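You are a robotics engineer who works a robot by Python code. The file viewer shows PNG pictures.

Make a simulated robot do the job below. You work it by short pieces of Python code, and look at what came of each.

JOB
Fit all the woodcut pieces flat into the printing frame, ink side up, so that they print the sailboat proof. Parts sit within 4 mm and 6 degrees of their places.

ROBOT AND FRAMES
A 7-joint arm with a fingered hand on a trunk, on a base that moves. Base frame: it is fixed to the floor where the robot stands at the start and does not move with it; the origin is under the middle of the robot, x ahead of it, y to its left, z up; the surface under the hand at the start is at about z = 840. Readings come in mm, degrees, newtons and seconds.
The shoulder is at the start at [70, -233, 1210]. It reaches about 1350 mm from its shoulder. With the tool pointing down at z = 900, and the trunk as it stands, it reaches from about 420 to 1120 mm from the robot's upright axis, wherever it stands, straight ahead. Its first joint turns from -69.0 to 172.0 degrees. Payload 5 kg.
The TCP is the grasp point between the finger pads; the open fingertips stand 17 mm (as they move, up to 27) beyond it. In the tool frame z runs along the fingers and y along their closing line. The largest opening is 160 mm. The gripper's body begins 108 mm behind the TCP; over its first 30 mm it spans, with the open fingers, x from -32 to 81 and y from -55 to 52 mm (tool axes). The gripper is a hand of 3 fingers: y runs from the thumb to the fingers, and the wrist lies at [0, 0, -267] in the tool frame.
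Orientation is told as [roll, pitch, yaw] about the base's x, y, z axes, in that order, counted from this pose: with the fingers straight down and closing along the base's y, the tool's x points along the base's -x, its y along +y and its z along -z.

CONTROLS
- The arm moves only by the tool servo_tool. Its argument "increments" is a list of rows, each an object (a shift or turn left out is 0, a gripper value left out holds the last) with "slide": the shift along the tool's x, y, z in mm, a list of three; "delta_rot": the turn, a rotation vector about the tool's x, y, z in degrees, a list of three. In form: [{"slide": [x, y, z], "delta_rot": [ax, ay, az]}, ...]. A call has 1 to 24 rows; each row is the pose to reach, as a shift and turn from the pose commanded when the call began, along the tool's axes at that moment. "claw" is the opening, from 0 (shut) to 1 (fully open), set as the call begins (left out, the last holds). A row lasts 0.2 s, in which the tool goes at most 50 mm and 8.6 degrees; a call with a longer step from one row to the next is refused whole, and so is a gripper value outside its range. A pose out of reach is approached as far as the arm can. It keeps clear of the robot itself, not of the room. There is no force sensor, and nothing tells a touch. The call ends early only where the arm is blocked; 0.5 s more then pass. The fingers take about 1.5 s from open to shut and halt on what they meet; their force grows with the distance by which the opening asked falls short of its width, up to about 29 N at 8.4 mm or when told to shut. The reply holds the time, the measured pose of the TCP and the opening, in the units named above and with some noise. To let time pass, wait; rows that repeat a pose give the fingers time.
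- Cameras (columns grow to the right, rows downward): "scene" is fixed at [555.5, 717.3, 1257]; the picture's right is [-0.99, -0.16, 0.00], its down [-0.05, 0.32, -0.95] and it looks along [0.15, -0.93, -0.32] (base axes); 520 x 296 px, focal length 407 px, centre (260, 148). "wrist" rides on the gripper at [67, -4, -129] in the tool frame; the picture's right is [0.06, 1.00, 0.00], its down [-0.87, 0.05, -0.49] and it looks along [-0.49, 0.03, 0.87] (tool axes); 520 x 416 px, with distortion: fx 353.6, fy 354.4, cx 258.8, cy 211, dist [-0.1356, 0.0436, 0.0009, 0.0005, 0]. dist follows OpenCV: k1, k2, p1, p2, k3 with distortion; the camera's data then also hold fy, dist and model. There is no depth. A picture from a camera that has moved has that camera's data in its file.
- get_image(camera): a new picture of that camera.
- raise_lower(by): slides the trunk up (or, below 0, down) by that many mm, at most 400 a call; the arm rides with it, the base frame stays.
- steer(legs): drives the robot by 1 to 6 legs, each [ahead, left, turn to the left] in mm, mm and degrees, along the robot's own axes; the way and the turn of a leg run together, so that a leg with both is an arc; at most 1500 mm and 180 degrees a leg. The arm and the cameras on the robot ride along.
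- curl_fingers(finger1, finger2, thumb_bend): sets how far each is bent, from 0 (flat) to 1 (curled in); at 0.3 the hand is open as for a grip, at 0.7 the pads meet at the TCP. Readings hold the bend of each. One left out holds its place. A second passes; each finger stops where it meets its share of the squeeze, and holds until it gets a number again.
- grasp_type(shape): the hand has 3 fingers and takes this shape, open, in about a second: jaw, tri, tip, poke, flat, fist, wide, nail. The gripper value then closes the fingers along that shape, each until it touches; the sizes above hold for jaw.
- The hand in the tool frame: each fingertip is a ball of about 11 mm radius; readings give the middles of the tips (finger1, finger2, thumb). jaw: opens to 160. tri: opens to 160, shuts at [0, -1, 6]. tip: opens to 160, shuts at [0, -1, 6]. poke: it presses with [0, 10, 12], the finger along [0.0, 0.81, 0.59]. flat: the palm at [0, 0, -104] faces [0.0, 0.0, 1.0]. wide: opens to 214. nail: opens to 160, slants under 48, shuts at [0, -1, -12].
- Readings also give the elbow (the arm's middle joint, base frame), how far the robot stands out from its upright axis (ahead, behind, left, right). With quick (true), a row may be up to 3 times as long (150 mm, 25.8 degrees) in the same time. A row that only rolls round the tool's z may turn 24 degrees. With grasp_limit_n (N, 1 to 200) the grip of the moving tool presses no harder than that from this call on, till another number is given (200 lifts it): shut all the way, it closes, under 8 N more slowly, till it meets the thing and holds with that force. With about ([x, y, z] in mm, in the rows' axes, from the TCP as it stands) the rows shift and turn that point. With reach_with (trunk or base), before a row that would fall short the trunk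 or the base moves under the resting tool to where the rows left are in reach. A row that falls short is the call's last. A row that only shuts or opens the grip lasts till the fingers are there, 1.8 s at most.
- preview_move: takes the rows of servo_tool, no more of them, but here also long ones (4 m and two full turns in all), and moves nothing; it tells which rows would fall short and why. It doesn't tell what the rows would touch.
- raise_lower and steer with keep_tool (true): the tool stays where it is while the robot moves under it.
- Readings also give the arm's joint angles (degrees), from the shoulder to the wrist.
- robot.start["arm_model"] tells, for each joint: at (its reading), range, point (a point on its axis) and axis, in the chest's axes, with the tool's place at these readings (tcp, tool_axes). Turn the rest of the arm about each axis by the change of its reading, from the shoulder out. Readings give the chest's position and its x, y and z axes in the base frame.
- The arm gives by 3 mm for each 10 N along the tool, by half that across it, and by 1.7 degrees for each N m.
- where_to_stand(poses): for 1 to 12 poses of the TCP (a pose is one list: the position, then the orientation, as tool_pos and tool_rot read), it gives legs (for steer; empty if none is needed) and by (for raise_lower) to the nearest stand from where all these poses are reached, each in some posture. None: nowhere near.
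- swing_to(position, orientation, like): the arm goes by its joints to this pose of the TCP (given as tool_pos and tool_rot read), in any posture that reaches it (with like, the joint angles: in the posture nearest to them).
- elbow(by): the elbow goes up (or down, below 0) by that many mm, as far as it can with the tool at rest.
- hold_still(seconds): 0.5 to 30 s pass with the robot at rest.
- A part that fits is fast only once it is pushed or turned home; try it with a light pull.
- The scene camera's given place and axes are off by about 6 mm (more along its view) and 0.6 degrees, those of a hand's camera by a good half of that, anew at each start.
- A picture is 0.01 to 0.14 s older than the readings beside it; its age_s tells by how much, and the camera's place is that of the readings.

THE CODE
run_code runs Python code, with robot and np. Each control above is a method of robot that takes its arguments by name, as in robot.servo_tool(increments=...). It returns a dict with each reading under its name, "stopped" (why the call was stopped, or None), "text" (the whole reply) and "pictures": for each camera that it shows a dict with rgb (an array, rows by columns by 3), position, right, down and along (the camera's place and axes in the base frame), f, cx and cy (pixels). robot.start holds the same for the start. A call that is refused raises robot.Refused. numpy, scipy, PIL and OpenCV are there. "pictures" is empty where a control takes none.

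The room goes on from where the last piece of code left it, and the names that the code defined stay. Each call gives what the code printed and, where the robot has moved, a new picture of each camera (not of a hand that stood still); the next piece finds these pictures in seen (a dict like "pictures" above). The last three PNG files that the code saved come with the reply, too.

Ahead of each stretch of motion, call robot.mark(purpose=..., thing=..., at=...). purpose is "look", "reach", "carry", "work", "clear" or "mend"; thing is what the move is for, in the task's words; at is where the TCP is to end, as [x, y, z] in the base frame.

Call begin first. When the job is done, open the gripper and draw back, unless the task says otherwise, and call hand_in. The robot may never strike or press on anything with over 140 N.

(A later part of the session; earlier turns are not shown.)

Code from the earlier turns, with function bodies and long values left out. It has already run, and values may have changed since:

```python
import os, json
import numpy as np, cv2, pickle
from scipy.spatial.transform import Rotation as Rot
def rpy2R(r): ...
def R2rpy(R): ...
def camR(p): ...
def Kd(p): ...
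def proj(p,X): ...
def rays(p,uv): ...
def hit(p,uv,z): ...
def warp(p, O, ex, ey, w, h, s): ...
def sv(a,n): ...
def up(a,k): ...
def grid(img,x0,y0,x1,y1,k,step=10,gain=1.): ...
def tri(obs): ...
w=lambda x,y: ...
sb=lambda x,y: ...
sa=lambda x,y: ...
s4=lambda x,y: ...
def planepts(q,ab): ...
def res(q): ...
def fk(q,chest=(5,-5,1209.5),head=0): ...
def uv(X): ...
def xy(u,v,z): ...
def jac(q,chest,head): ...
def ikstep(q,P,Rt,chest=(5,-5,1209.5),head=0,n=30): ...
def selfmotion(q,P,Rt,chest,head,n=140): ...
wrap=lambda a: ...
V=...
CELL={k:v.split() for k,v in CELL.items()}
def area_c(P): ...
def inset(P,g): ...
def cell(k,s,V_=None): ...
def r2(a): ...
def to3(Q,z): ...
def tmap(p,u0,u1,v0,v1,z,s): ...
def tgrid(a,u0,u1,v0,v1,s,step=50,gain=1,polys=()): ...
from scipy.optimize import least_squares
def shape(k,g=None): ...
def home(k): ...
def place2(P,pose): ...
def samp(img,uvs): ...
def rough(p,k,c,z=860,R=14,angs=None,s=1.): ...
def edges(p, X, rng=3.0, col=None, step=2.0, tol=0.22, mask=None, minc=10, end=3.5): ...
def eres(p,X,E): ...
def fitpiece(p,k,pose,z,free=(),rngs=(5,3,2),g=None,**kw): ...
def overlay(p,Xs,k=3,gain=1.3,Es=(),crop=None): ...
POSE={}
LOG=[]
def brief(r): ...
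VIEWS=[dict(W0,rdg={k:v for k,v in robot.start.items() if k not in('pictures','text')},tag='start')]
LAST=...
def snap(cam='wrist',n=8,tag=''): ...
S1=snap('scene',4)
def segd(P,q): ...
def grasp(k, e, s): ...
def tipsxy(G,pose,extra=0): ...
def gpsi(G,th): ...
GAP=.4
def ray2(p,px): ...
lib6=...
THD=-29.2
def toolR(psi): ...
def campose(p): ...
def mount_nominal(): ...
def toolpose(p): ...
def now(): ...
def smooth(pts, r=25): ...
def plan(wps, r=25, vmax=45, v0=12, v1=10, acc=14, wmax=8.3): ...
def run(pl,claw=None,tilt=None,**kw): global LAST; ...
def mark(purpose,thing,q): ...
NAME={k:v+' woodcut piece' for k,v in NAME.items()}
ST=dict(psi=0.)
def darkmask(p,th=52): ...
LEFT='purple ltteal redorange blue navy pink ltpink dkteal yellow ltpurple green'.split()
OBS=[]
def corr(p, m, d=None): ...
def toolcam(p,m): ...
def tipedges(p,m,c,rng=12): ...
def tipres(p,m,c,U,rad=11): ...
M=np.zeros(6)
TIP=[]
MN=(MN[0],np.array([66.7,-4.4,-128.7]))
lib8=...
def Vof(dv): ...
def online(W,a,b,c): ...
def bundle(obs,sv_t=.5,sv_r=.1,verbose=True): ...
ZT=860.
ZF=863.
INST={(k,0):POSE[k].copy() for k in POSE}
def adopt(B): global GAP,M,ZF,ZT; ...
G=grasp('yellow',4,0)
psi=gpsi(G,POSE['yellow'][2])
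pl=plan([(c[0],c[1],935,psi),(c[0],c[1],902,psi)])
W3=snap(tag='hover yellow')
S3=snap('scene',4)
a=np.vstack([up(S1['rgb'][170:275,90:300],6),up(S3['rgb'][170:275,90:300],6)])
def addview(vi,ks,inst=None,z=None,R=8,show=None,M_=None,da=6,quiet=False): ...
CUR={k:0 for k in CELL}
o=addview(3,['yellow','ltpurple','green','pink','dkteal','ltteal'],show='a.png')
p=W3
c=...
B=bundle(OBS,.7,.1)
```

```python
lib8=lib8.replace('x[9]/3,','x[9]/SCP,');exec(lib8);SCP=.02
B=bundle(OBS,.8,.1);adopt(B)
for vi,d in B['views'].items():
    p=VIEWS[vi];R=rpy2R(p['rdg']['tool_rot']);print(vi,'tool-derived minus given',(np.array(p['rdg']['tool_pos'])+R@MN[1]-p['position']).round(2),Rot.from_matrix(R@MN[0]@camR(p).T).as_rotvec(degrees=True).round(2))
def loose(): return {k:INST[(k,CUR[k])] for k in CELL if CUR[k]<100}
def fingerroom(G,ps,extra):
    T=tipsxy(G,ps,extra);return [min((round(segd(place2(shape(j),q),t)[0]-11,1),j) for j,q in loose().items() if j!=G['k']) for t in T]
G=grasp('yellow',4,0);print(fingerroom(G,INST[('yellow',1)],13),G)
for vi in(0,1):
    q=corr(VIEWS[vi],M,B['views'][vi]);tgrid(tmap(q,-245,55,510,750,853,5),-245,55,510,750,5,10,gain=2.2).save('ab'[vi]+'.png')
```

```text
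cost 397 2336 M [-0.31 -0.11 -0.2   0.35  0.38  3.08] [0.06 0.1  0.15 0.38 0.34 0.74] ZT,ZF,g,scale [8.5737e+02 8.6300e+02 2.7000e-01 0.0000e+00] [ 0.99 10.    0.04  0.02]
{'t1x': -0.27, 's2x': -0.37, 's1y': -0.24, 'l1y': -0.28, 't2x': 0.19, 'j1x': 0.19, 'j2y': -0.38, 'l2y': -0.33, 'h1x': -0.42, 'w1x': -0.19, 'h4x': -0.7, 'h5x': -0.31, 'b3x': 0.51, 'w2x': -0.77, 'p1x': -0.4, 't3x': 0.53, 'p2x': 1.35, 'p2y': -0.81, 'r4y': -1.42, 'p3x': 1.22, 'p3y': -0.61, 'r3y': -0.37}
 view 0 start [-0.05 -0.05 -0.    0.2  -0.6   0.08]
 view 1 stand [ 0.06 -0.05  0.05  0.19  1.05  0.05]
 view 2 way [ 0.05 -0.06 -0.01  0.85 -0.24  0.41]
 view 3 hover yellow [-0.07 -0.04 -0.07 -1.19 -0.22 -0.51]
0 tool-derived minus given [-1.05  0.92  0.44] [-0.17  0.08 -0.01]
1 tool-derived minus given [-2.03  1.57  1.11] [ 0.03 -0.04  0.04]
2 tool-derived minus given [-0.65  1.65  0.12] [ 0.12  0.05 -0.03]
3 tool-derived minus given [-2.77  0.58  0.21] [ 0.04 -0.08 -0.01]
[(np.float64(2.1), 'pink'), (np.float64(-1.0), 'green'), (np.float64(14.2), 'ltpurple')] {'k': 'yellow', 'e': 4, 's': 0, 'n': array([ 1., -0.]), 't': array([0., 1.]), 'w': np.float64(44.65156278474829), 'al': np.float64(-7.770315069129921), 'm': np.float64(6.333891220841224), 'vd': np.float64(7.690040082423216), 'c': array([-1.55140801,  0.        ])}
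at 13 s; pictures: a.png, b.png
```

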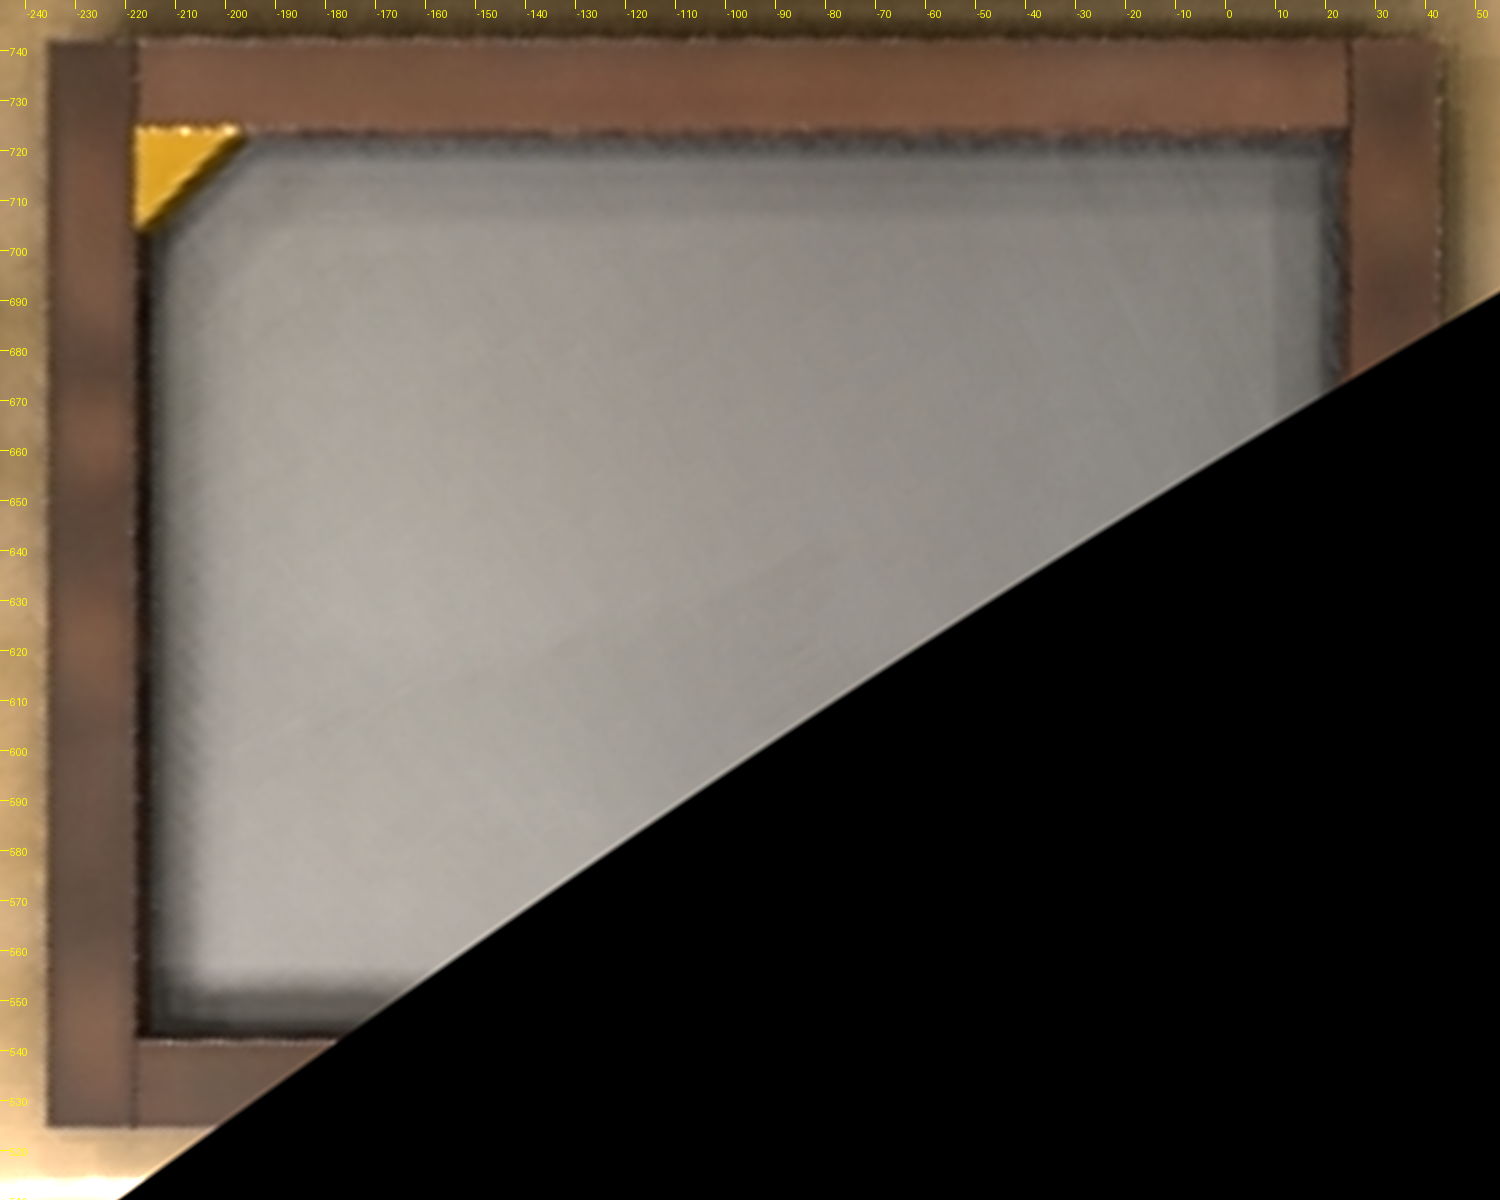

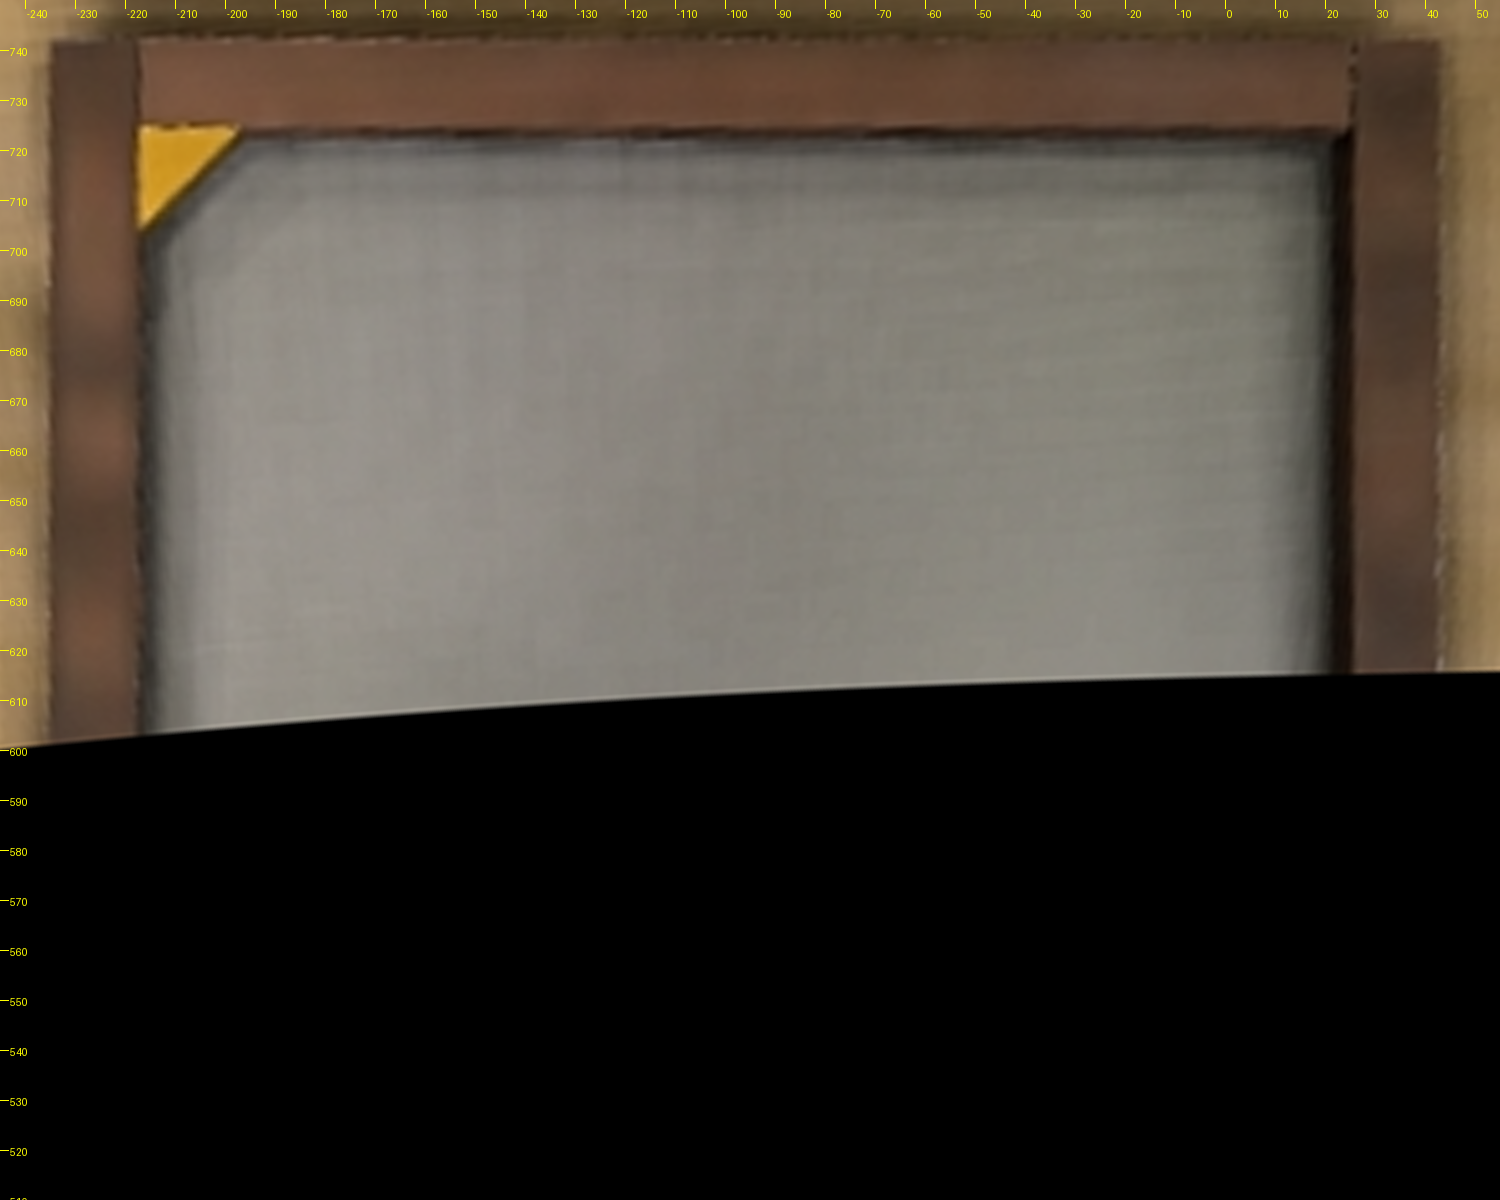

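```python
lib9=r'''
def truetool(q):
    # tool pose from a corrected camera
    Rm=MN[0]@Rot.from_rotvec(M[:3],degrees=True).as_matrix();tm=MN[1]+MN[0]@M[3:6]
    R=camR(q)@Rm.T;return R,q['position']-R@tm
def now():
    y=R2rpy(ST['R'])[2]-THD;return ST['R'],ST['t'],float(ST['psi']+wrap(y-ST['psi']))
def prior_d(p):
    R=rpy2R(p['rdg']['tool_rot']);dt=np.array(p['rdg']['tool_pos'])+R@MN[1]-p['position']-BIAS
    return .5*np.r_[Rot.from_matrix(R@MN[0]@camR(p).T).as_rotvec(degrees=True),dt]
def rob(e): return np.sign(e)*np.sqrt(np.log1p(e*e))
def zof(k): return ZF if CUR[k]>=100 else ZT
def outline(k): return to3(place2(shape(k),INST[(k,CUR[k])]),zof(k))
def setstate(q): ST['R'],ST['t']=truetool(q)
def locate(vi,ks,show=None,free=(),keep=True,quiet=False):
    # the camera's pose from the pieces it sees; the pieces' poses are brought up to date
    p=VIEWS[vi];d0=prior_d(p);o=addview(vi,ks,show=show,quiet=True)
    ks=list(o);P0=np.array([INST[(k,CUR[k])] for k in ks]).reshape(-1,3)
    sg=np.array([[SIG[k],SIG[k],SIG[k]] if k not in free else [8,8,8] for k in ks]).reshape(-1,3)
    def f(x):
        q=corr(p,M,x[:6]);P=x[6:].reshape(-1,3)
        r=[rob(eres(q,to3(place2(shape(k),P[i]),zof(k)),o[k]['E'])/.4)*.6 for i,k in enumerate(ks)]
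        return np.concatenate(r+[(x[:6]-d0)/np.r_[[.07]*3,[1.]*3],(rob((P-P0)/sg/2)*2).ravel()])
    s=least_squares(f,np.r_[d0,np.array([o[k]['x'][:3] for k in ks]).ravel()]);x=s.x;P=x[6:].reshape(-1,3)
    p['d']=x[:6];q=corr(p,M,x[:6]);setstate(q)
    if not quiet: print('view',vi,'d',x[:6].round(2),'tool',uv(ST['t']).round(2),ST['t'][2].round(2),round(now()[2],2))
    for i,k in enumerate(ks):
        d=P[i]-P0[i]
        if not quiet and (k in free or abs(d).max()>.4): print('  ',k,P[i].round(2),'moved',d.round(2),o[k]['n'],round(o[k]['rms'],2))
        if (o[k]['n']>3).sum()>=3:
            if SIG[k]<1 and abs(d).max()>1.2: CUR[k]+=1
            INST[(k,CUR[k])]=P[i];SIG[k]=.25
        if keep and SIG[k]<1 and abs(INST[(k,CUR[k])]-P[i]).max()<1: OBS.append((vi,k,CUR[k],o[k]['E']))
    return q,o
def gpose(G,ps,near,dy=0):
    c=place2(G['c']+G['n']*dy,ps);psi=gpsi(G,ps[2]);return c,near+float(wrap(psi-near))
def shut(n=8):
    global LAST
    LAST=robot.servo_tool(increments=[dict(slide=[0,0,0])],claw=0,grasp_limit_n=n);brief(LAST);print(LAST['fingertips']);LOG.append({k:v for k,v in LAST.items() if k!='pictures'})
'''
open('lib9.py','w').write(lib9);exec(lib9)
lib6=lib6.replace("ST['psi']=float(W[-1,3]);brief(LAST)","ST['psi']=float(W[-1,3]);ST['R'],ST['t']=R,t;brief(LAST)");exec(lib6);exec(lib9)
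BIAS=np.array([-1.6,1.2,.45]);SIG={k:(.3 if k in LEFT else 8) for k in CELL}
q,o=locate(3,LEFT,keep=False)
# thickness: the foot of yellow's near wall
X=outline('yellow');r=rays(q,w(920,553))[0];n=np.cross(X[1]-X[0],[0,0,1]);print('foot z',(q['position']+r*((X[0]-q['position'])@n/(r@n)))[2],'top',ZT)
G=grasp('yellow',4,2);print(fingerroom(G,INST[('yellow',CUR['yellow'])],8),G['m'],G['vd'])
c,psi=gpose(G,INST[('yellow',CUR['yellow'])],160,.3);print(c,psi)
mark('reach',NAME['yellow'],[c[0],c[1],ZT+2])
run(plan([(c[0],c[1],884,psi),(c[0],c[1],ZT+2.2,psi)],r=14,vmax=22,v0=10,v1=5,acc=6),claw=(G['w']+8)/160)
W4=snap(tag='at yellow');print(LAST['fingertips'])
q,o=locate(4,LEFT,show='a.png',free=['yellow'])
```

```text
view 3 d [-0.02 -0.06 -0.02 -1.19 -0.32 -0.43] tool [-468.05  720.67] 901.64 162.58
foot z 839.5916157165884 top 857.3701562399989
[(np.float64(2.9), 'pink'), (np.float64(2.3), 'green'), (np.float64(15.5), 'ltpurple')] 4.333891220841224 9.708574574119861
[-452.84073841  671.92636867] 155.61939517965186
stop: None t 14.9 uvz [-453.7  670.7] 860.1 rot [0.0, -0.1, 126.4] w 52.6 q [99.4, 9.2, -127.4, 107.0, -53.2, -1.0, -60.7] elb [-117.  663.] 1477.1
[[14.9, 36.8, 7.0], [-14.3, 37.0, 7.0], [-0.1, -39.9, 5.1]]
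view 4 d [-0.04 -0.04 -0.04  0.22 -0.66  0.59] tool [-452.62  672.21] 859.37 155.64
   pink [-378.01  690.69  225.24] moved [1.68 0.42 1.49] [36 47 68 28] 0.29
   yellow [-452.49  669.47  335.53] moved [-0.08 -0.06 -0.09] [58 20 23 25 48] 0.28
at 15 s; pictures: scene, wrist, a.png
```

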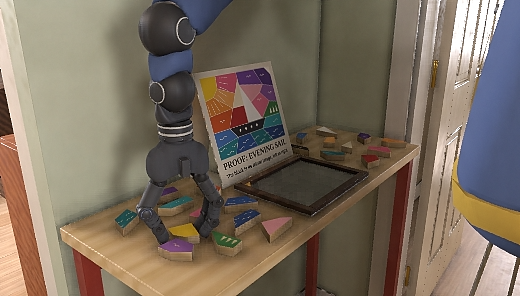

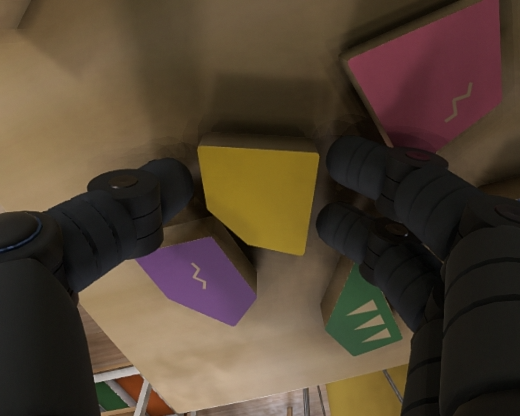

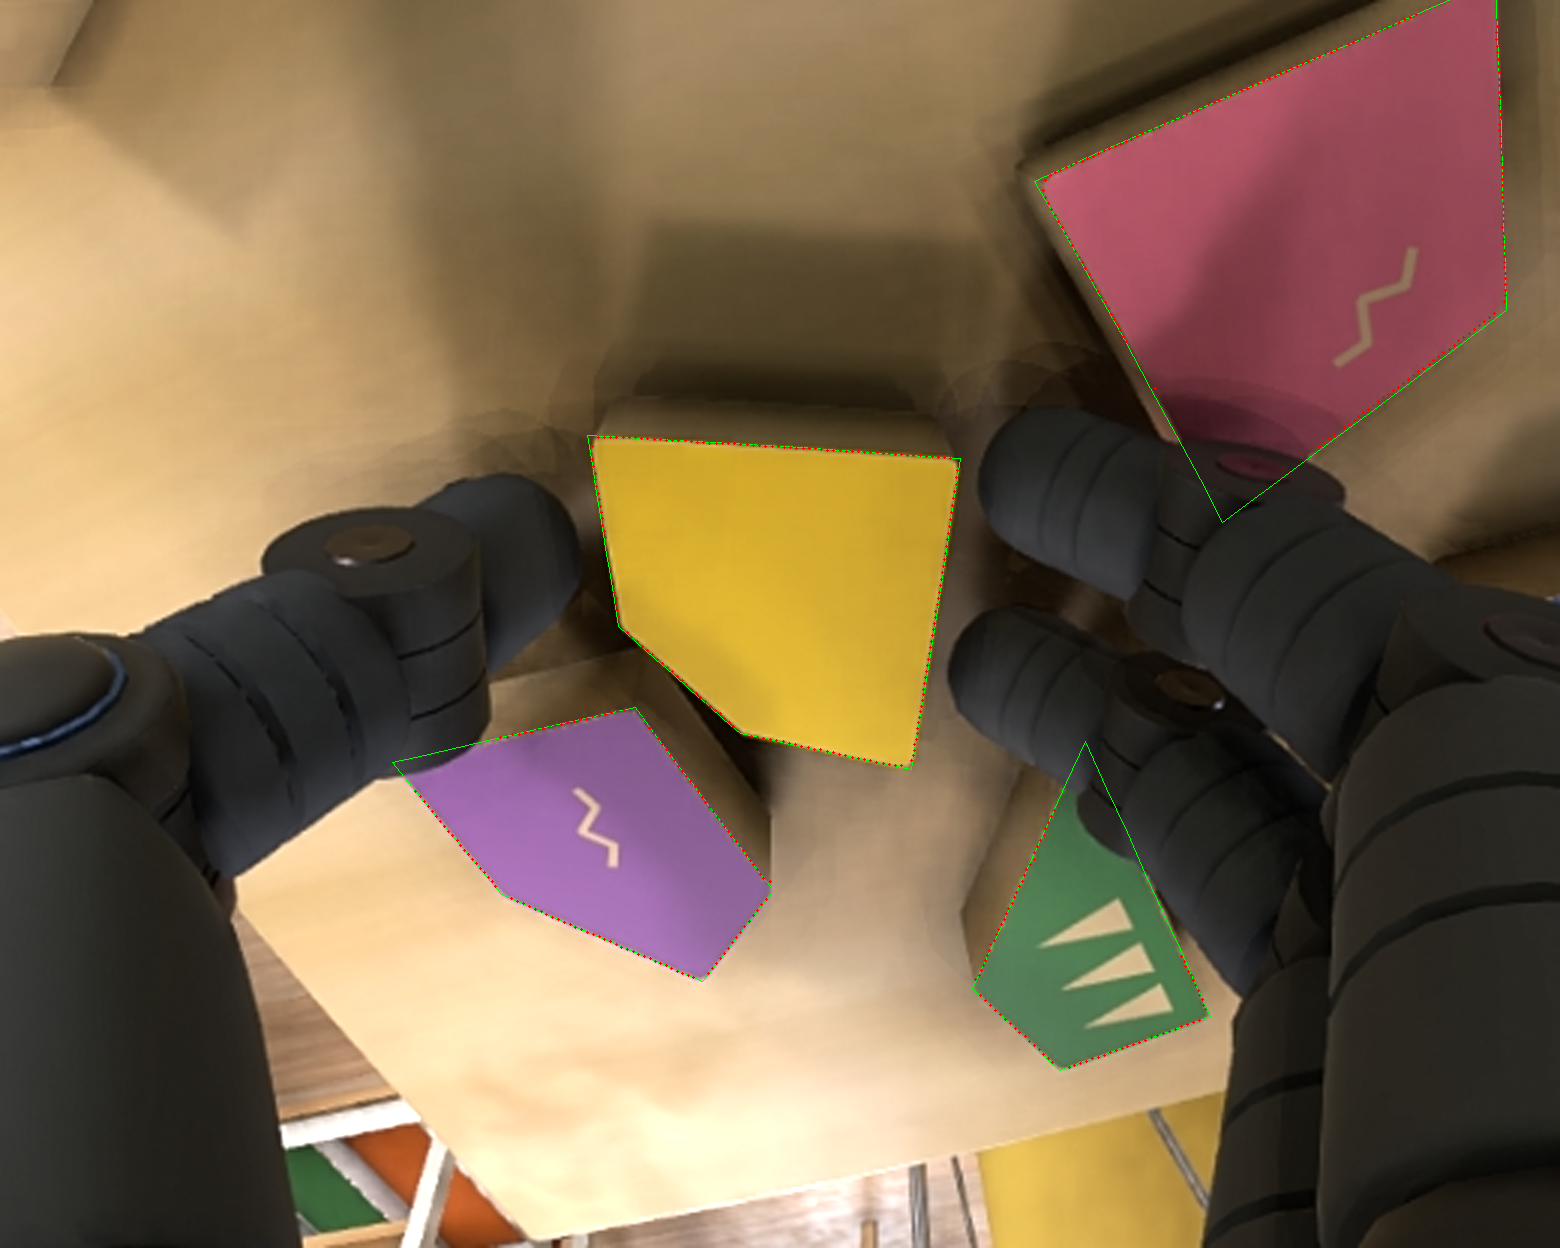

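```python
shut(8)
W5=snap(tag='grip yellow')
q,o=locate(5,LEFT,show='a.png',free=['yellow'],keep=False)
S=snap('scene',4);sv(up(S['rgb'][150:270,120:250],8)*1.3,'b.png')
```

```text
stop: None t 16.1 uvz [-454.1  669.5] 860.2 rot [0.0, -0.1, 126.4] w 40.6 q [99.3, 9.1, -127.4, 107.0, -53.2, -1.1, -60.7] elb [-114.  663.] 1478.4
[[15.5, 31.4, 6.3], [-15.1, 30.0, 6.0], [0.0, -31.8, 4.7]]
view 5 d [-0.05  0.04 -0.05  0.64 -0.77  0.32] tool [-453.59  671.77] 858.76 155.67
   yellow [-454.01  669.59  334.81] moved [-1.52  0.12 -0.72] [54  4 22 25  5] 0.14
at 16 s; pictures: scene, wrist, a.png, b.png
```

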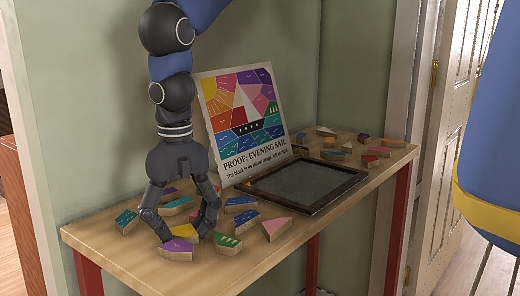

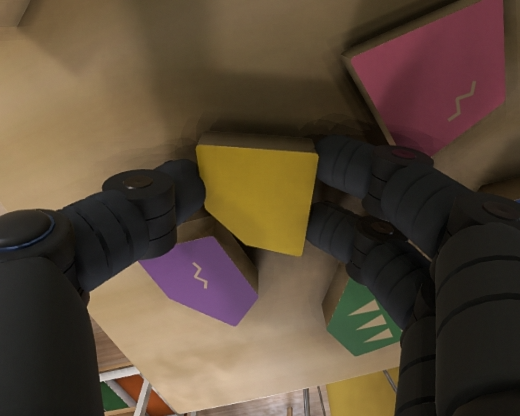

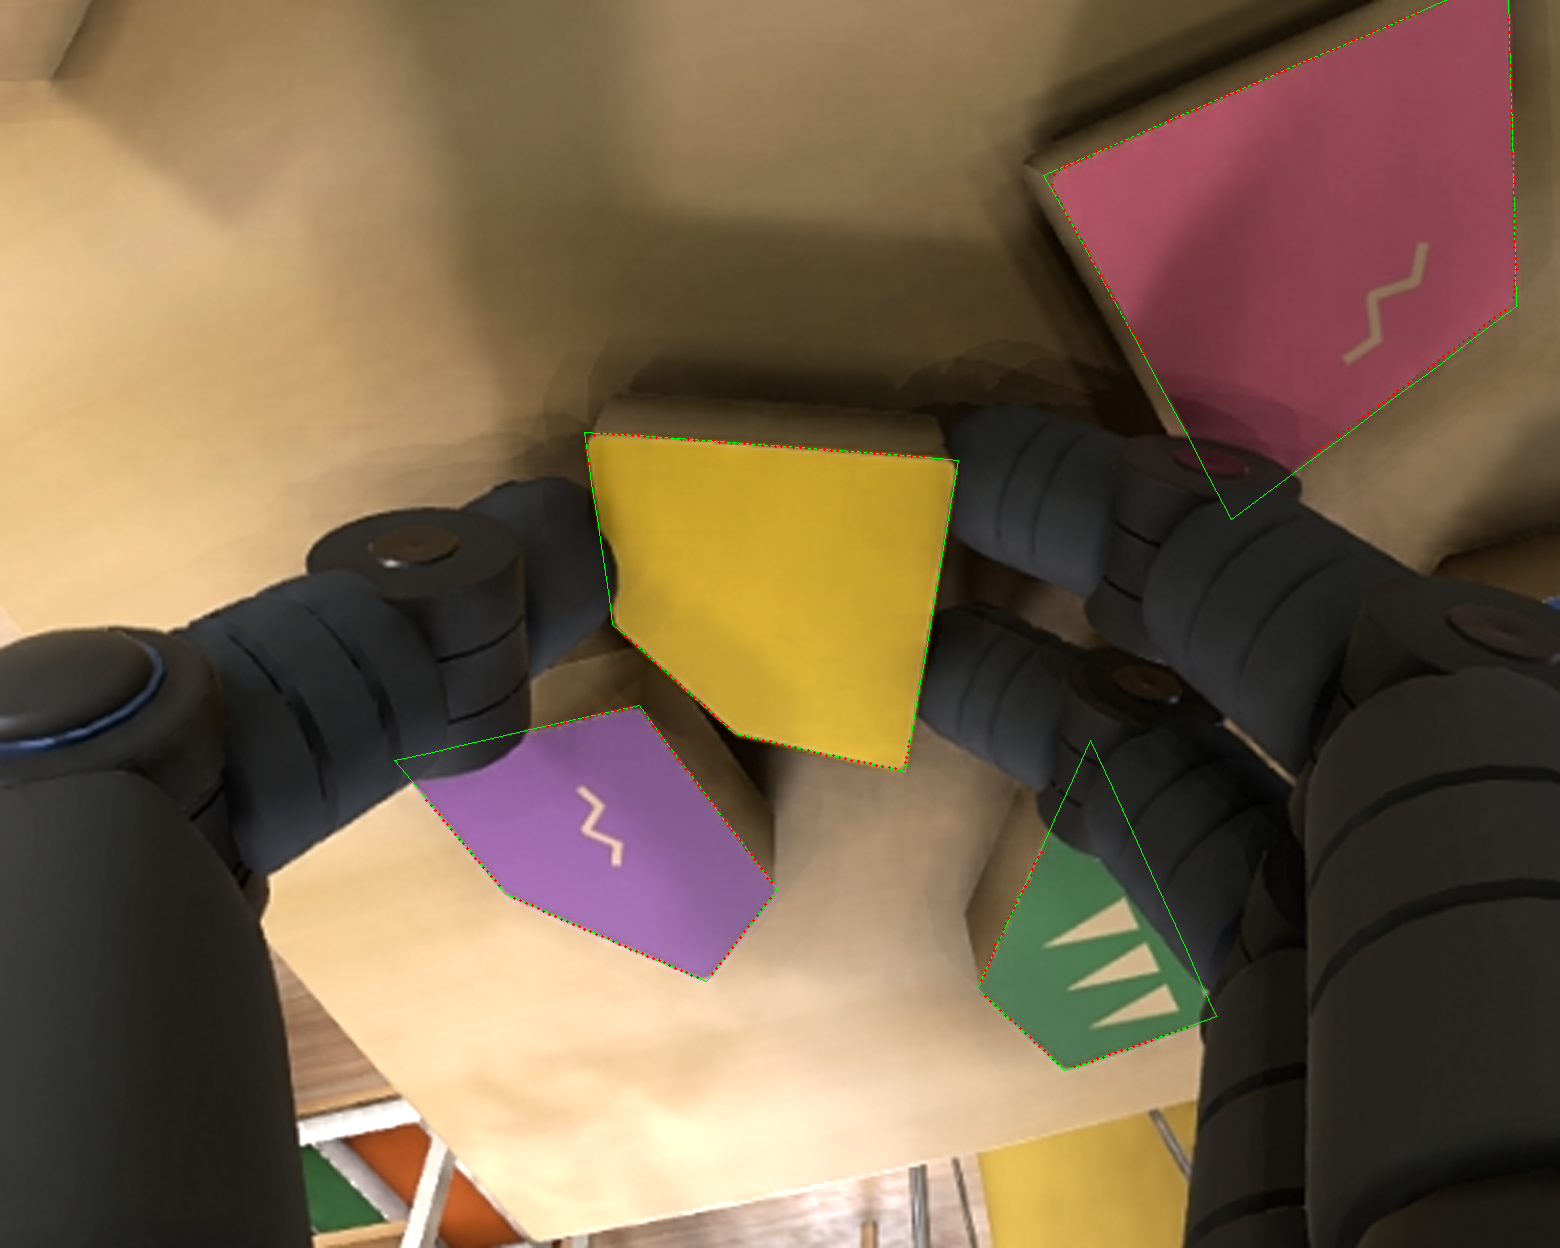

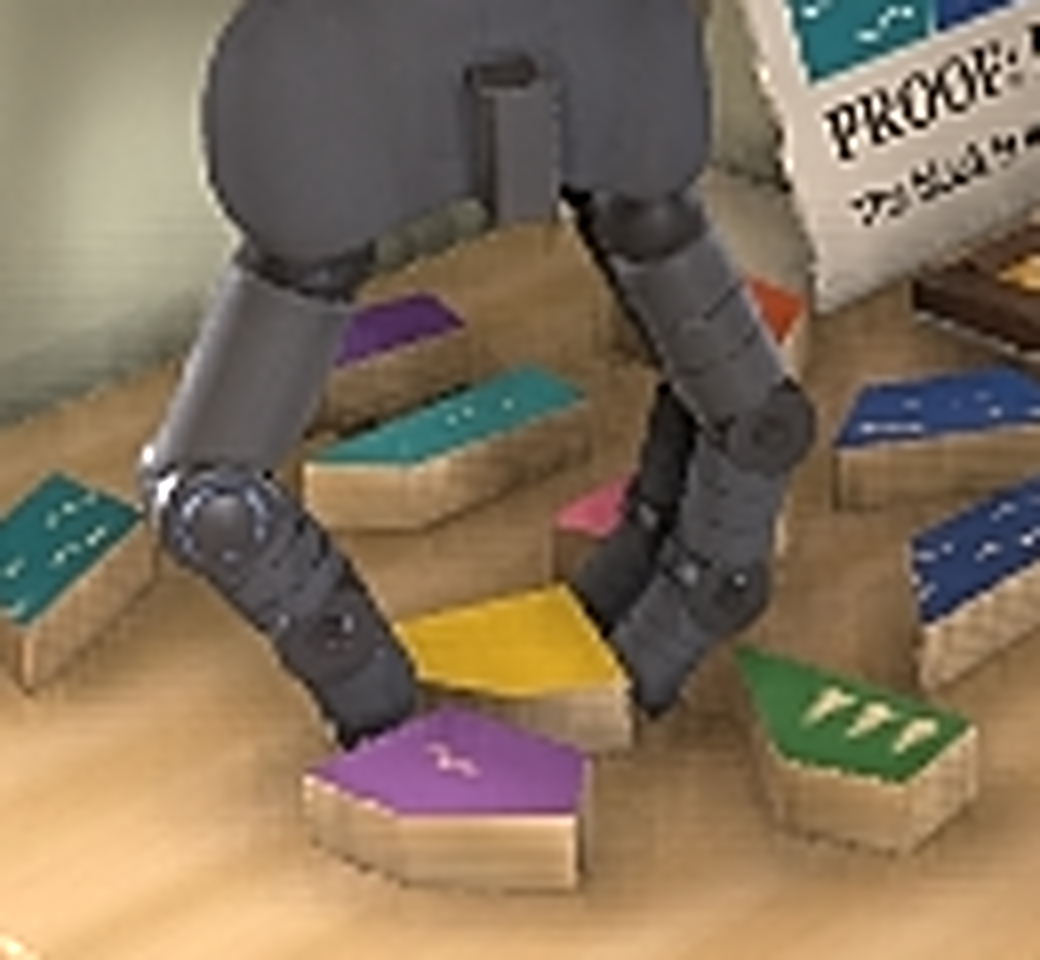

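```python
def inplane(p,px,x):
    q=toolcam(p,M);r=rays(q,px)[0];return (q['position']+r*(x-q['position'][0])/r[0]).round(1)
for x in(11,13,15): print('thumb knuckle',inplane(W5,w(50,682),x),'distal',inplane(W5,w(415,546),x-1),'f1 distal',inplane(W5,w(1210,460),x+13),'f1 knuckle',inplane(W5,w(1505,630),x+14))
lib10=r'''
WALLV=912.;WALLU=408.
def handballs(w):
    S=[];tip=w/2+11;kn=62+.2*(w-40)
    for x,s in((15,1),(-15,1),(0,-1)):
        ch=np.array([[x,s*tip,6,12],[x,s*(tip+.45*(kn-tip)),-19,13],[x,s*kn,-50,15],[x,s*36,-105,14]],float)
        for a,b in zip(ch[:-1],ch[1:]): S+=list(np.linspace(a,b,5))
    for z in(-125,-150):
        for y in(-28,0,28): S.append([0,y,z,33])
    for z in(-190,-230,-267): S.append([0,0,z,42])
    S+=[[70,-4,-135,22],[45,-4,-140,18]]
    return np.array(S)
def clear(W,w):
    S=handballs(w);best={}
    n=np.array([0,-np.cos(np.radians(18)),np.sin(np.radians(18))]);e=np.array([0,np.sin(np.radians(18)),np.cos(np.radians(18))])
    for a in np.atleast_2d(W):
        X=S[:,:3]@toolR(a[3]).T+xy(*a[:3]);Y=np.c_[uv(X),X[:,2]];D=Y-[0,768,840]
        dc=np.sqrt((np.clip(Y[:,0],-248,60)-Y[:,0])**2+(np.clip(D@e,0,288)-D@e)**2+(np.clip(D@n,-4,0)-D@n)**2)-S[:,3]
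        for nm,d in(('card',dc),('back',WALLV-Y[:,1]-S[:,3]),('right',np.hypot(np.maximum(WALLU-Y[:,0],0),np.maximum(480-Y[:,1],0))-S[:,3])):
            best[nm]=min(best.get(nm,1e9),round(float(d.min()),1))
    return best
def pieceT(ps,z):
    R=np.c_[to3(r2(ps[2]).T,0).T,[0,0,1]];return R,xy(ps[0],ps[1],z)
def hold_from_table(k):
    R,t=pieceT(INST[(k,CUR[k])],ZT);Rt,tt=ST['R'],ST['t'];return Rt.T@R,Rt.T@(t-tt)
def fitheld(vi,k,H,show=None,sr=1.0,sz=.7):
    # the held piece in the tool's axes
    p=VIEWS[vi];p['mask']=darkmask(p);q=toolcam(p,M);P=np.c_[shape(k),np.zeros(len(CELL[k]))];x=np.zeros(6)
    HH=lambda x:(Rot.from_rotvec(x[:3],degrees=True).as_matrix()@H[0],H[1]+x[3:])
    XX=lambda x:P@HH(x)[0].T+HH(x)[1]
    for rg in(9,4,2):
        E=edges(q,XX(x),rg,mask=p['mask'])
        s=least_squares(lambda y:np.r_[rob(eres(q,XX(y),E)/max(.4,rg/4))*.6,y/[sr,sr,5,4,4,sz]],x);x=s.x
    r=eres(q,XX(x),E);print('held',k,'change',x.round(2),np.bincount(E[:,0].astype(int),minlength=len(P)),'rms',round(np.median(abs(r))*1.48,2))
    if show: overlay(q,[XX(x)],3,1.5,Es=[E]).save(show)
    return HH(x),E,XX(x)
def toolfor(H,ps,ztop,near):
    # upright tool pose that puts the held piece at ps
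    th=lambda psi:np.degrees(np.arctan2(*uv(toolR(psi)@H[0][:,0])[::-1]))
    psi=near+float(wrap(ps[2]-th(near)));t=xy(ps[0],ps[1],ztop)-toolR(psi)@H[1]
    return np.r_[uv(t),t[2],psi]
def here(): R,t,psi=now();return np.r_[uv(t),t[2],psi]
'''
open('lib10.py','w').write(lib10);exec(lib10)
H5=hold_from_table('yellow');print(H5[1]);_=fitheld(5,'yellow',H5)
FR=np.array([-96.2,633.5,0.])
T=toolfor(H5,np.r_[FR[:2]+home('yellow')+[-1,-1],0],ZT+28,180);a=here();print(a,T)
pl=plan([(a[0],a[1],a[2]+45,a[3]),(T[0]-40,T[1]-8,T[2]+18,T[3]),T],r=[22,30],v0=8);print(len(pl[3]),clear(pl[3],45))
mark('carry',NAME['yellow'],T)
run(pl);W6=snap(tag='over frame yellow')
H6,E,X=fitheld(6,'yellow',H5,show='a.png');print(LAST['fingertips'])
```

```text
thumb knuckle [ 11.  -68.3 -48.5] distal [ 10.  -43.7 -14.2] f1 distal [24.  51.2 -5.9] f1 knuckle [ 25.   63.7 -48.2]
thumb knuckle [ 13.  -65.9 -51.4] distal [ 12.  -42.3 -18.3] f1 distal [ 26.   48.5 -11.8] f1 knuckle [ 27.   60.3 -52.1]
thumb knuckle [ 15.  -63.5 -54.3] distal [ 14.  -40.8 -22.4] f1 distal [ 28.   45.8 -17.7] f1 knuckle [ 29.   56.9 -56. ]
[-2.16290421  0.51876115  1.3950191 ]
held yellow change [-0.02 -0.31 -0.07 -0.04  0.02  0.07] [54  4 22 25  5] rms 0.13
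[-453.59162277  671.77473244  858.76360392  155.66892639] [  1.20771916 703.05409333 886.76517534 180.8546887 ]
14 {'card': 29.4, 'back': 117.0, 'right': 328.6}
stop: None t 19.9 uvz [-2.000e-01  6.995e+02] 886.9 rot [0.1, 0.2, 151.3] w 40.3 q [98.5, 56.9, -123.2, 110.1, -63.9, -5.0, -129.2] elb [280. 441.] 1441.8
held yellow change [-0.25 -0.3  -0.22  0.23  0.06 -0.05] [54  4 22 25  1] rms 0.12
[[15.4, 30.3, 5.8], [-15.1, 30.0, 6.0], [0.0, -31.8, 4.7]]
at 20 s; pictures: scene, wrist, a.png
```

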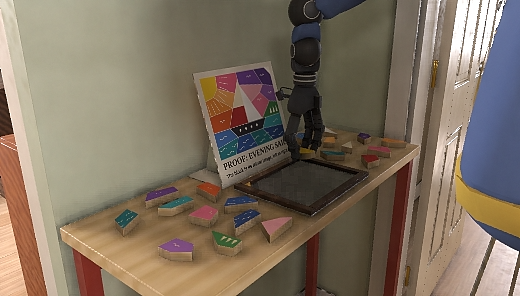

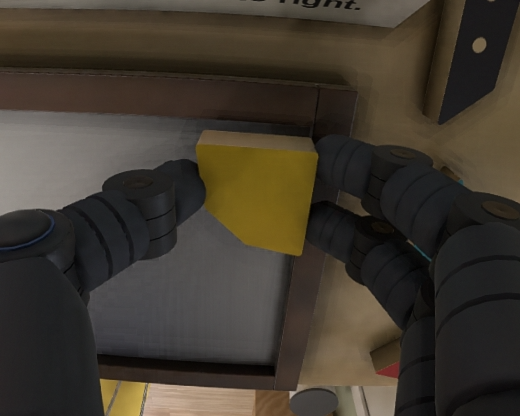

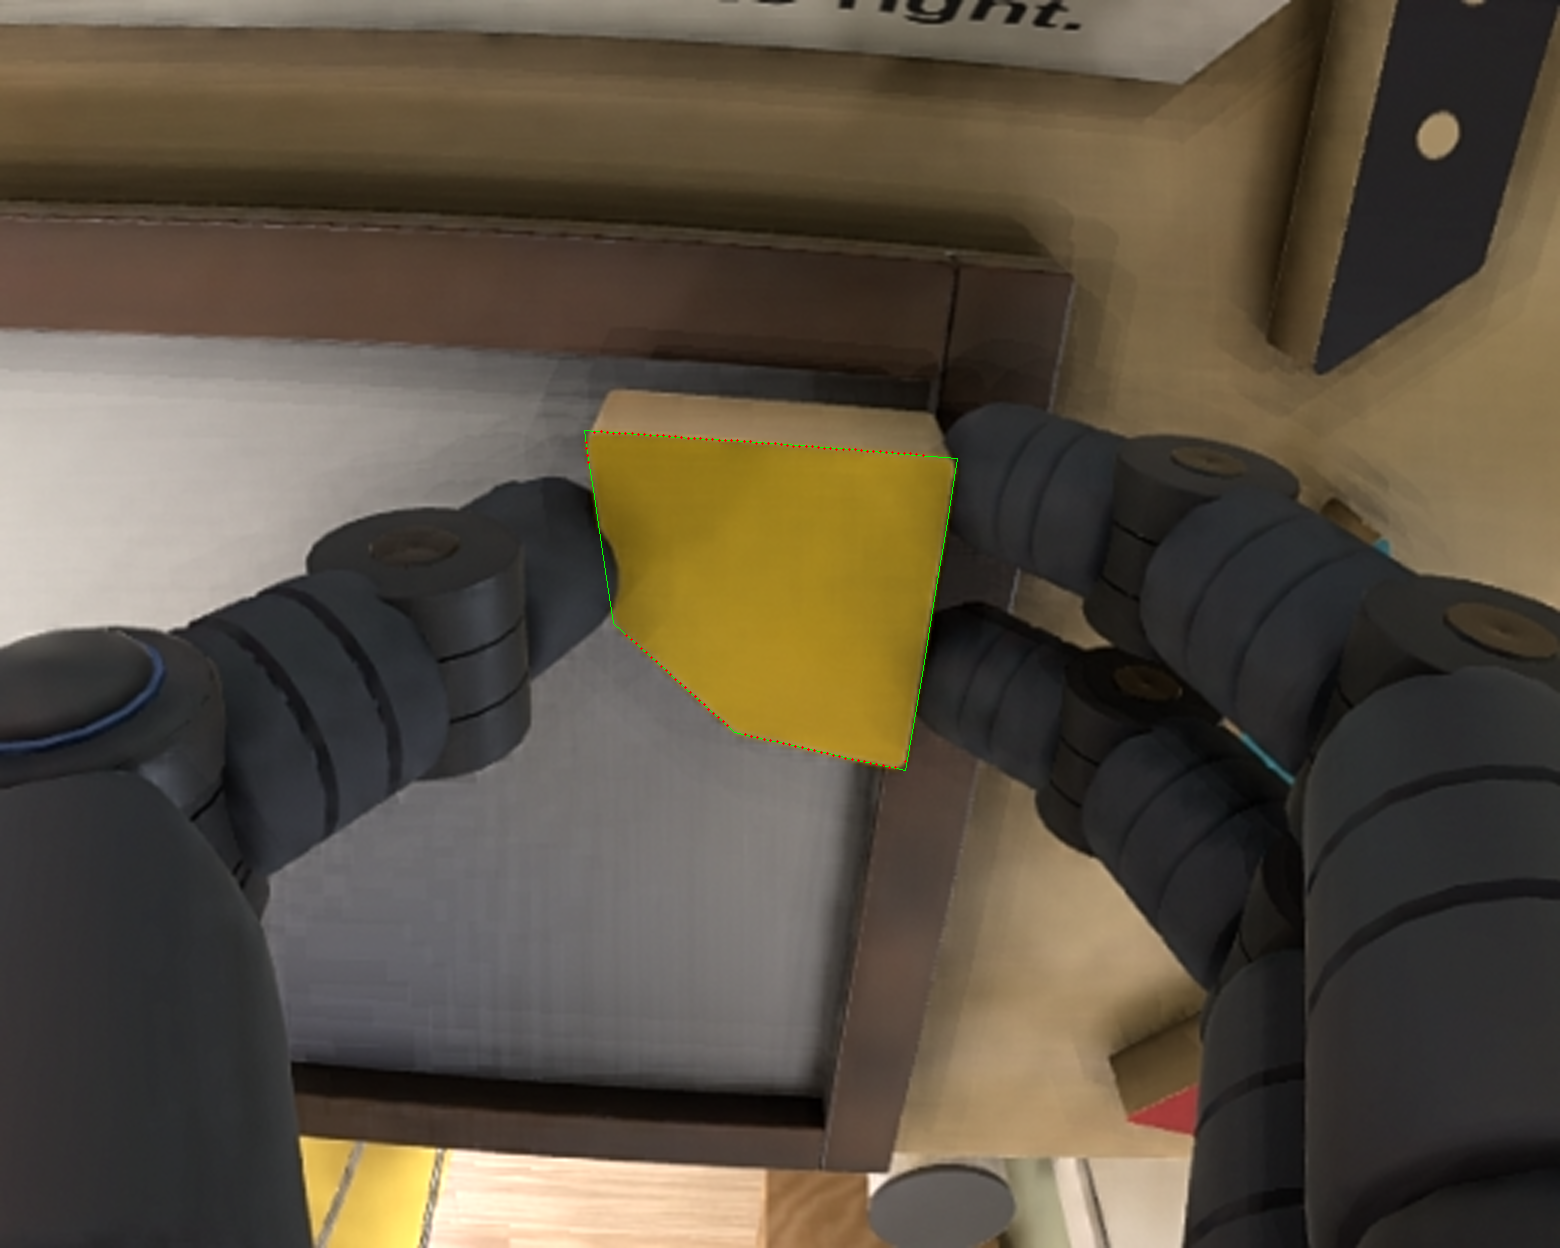

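```python
q=corr(W6,M,prior_d(W6));setstate(q);print(here())
tgrid(tmap(q,-100,120,510,790,853,4.5),-100,120,510,790,4.5,10,gain=2.0).save('a.png')
grid(W6['rgb'],240,320,330,400,12,10,2.5).save('b.png')
grid(W6['rgb'],270,65,380,150,12,10,2.5).save('c.png')
```

```text
[3.62323015e-01 7.01442309e+02 8.87112727e+02 1.80526494e+02]
at 20 s; pictures: a.png, b.png, c.png
```

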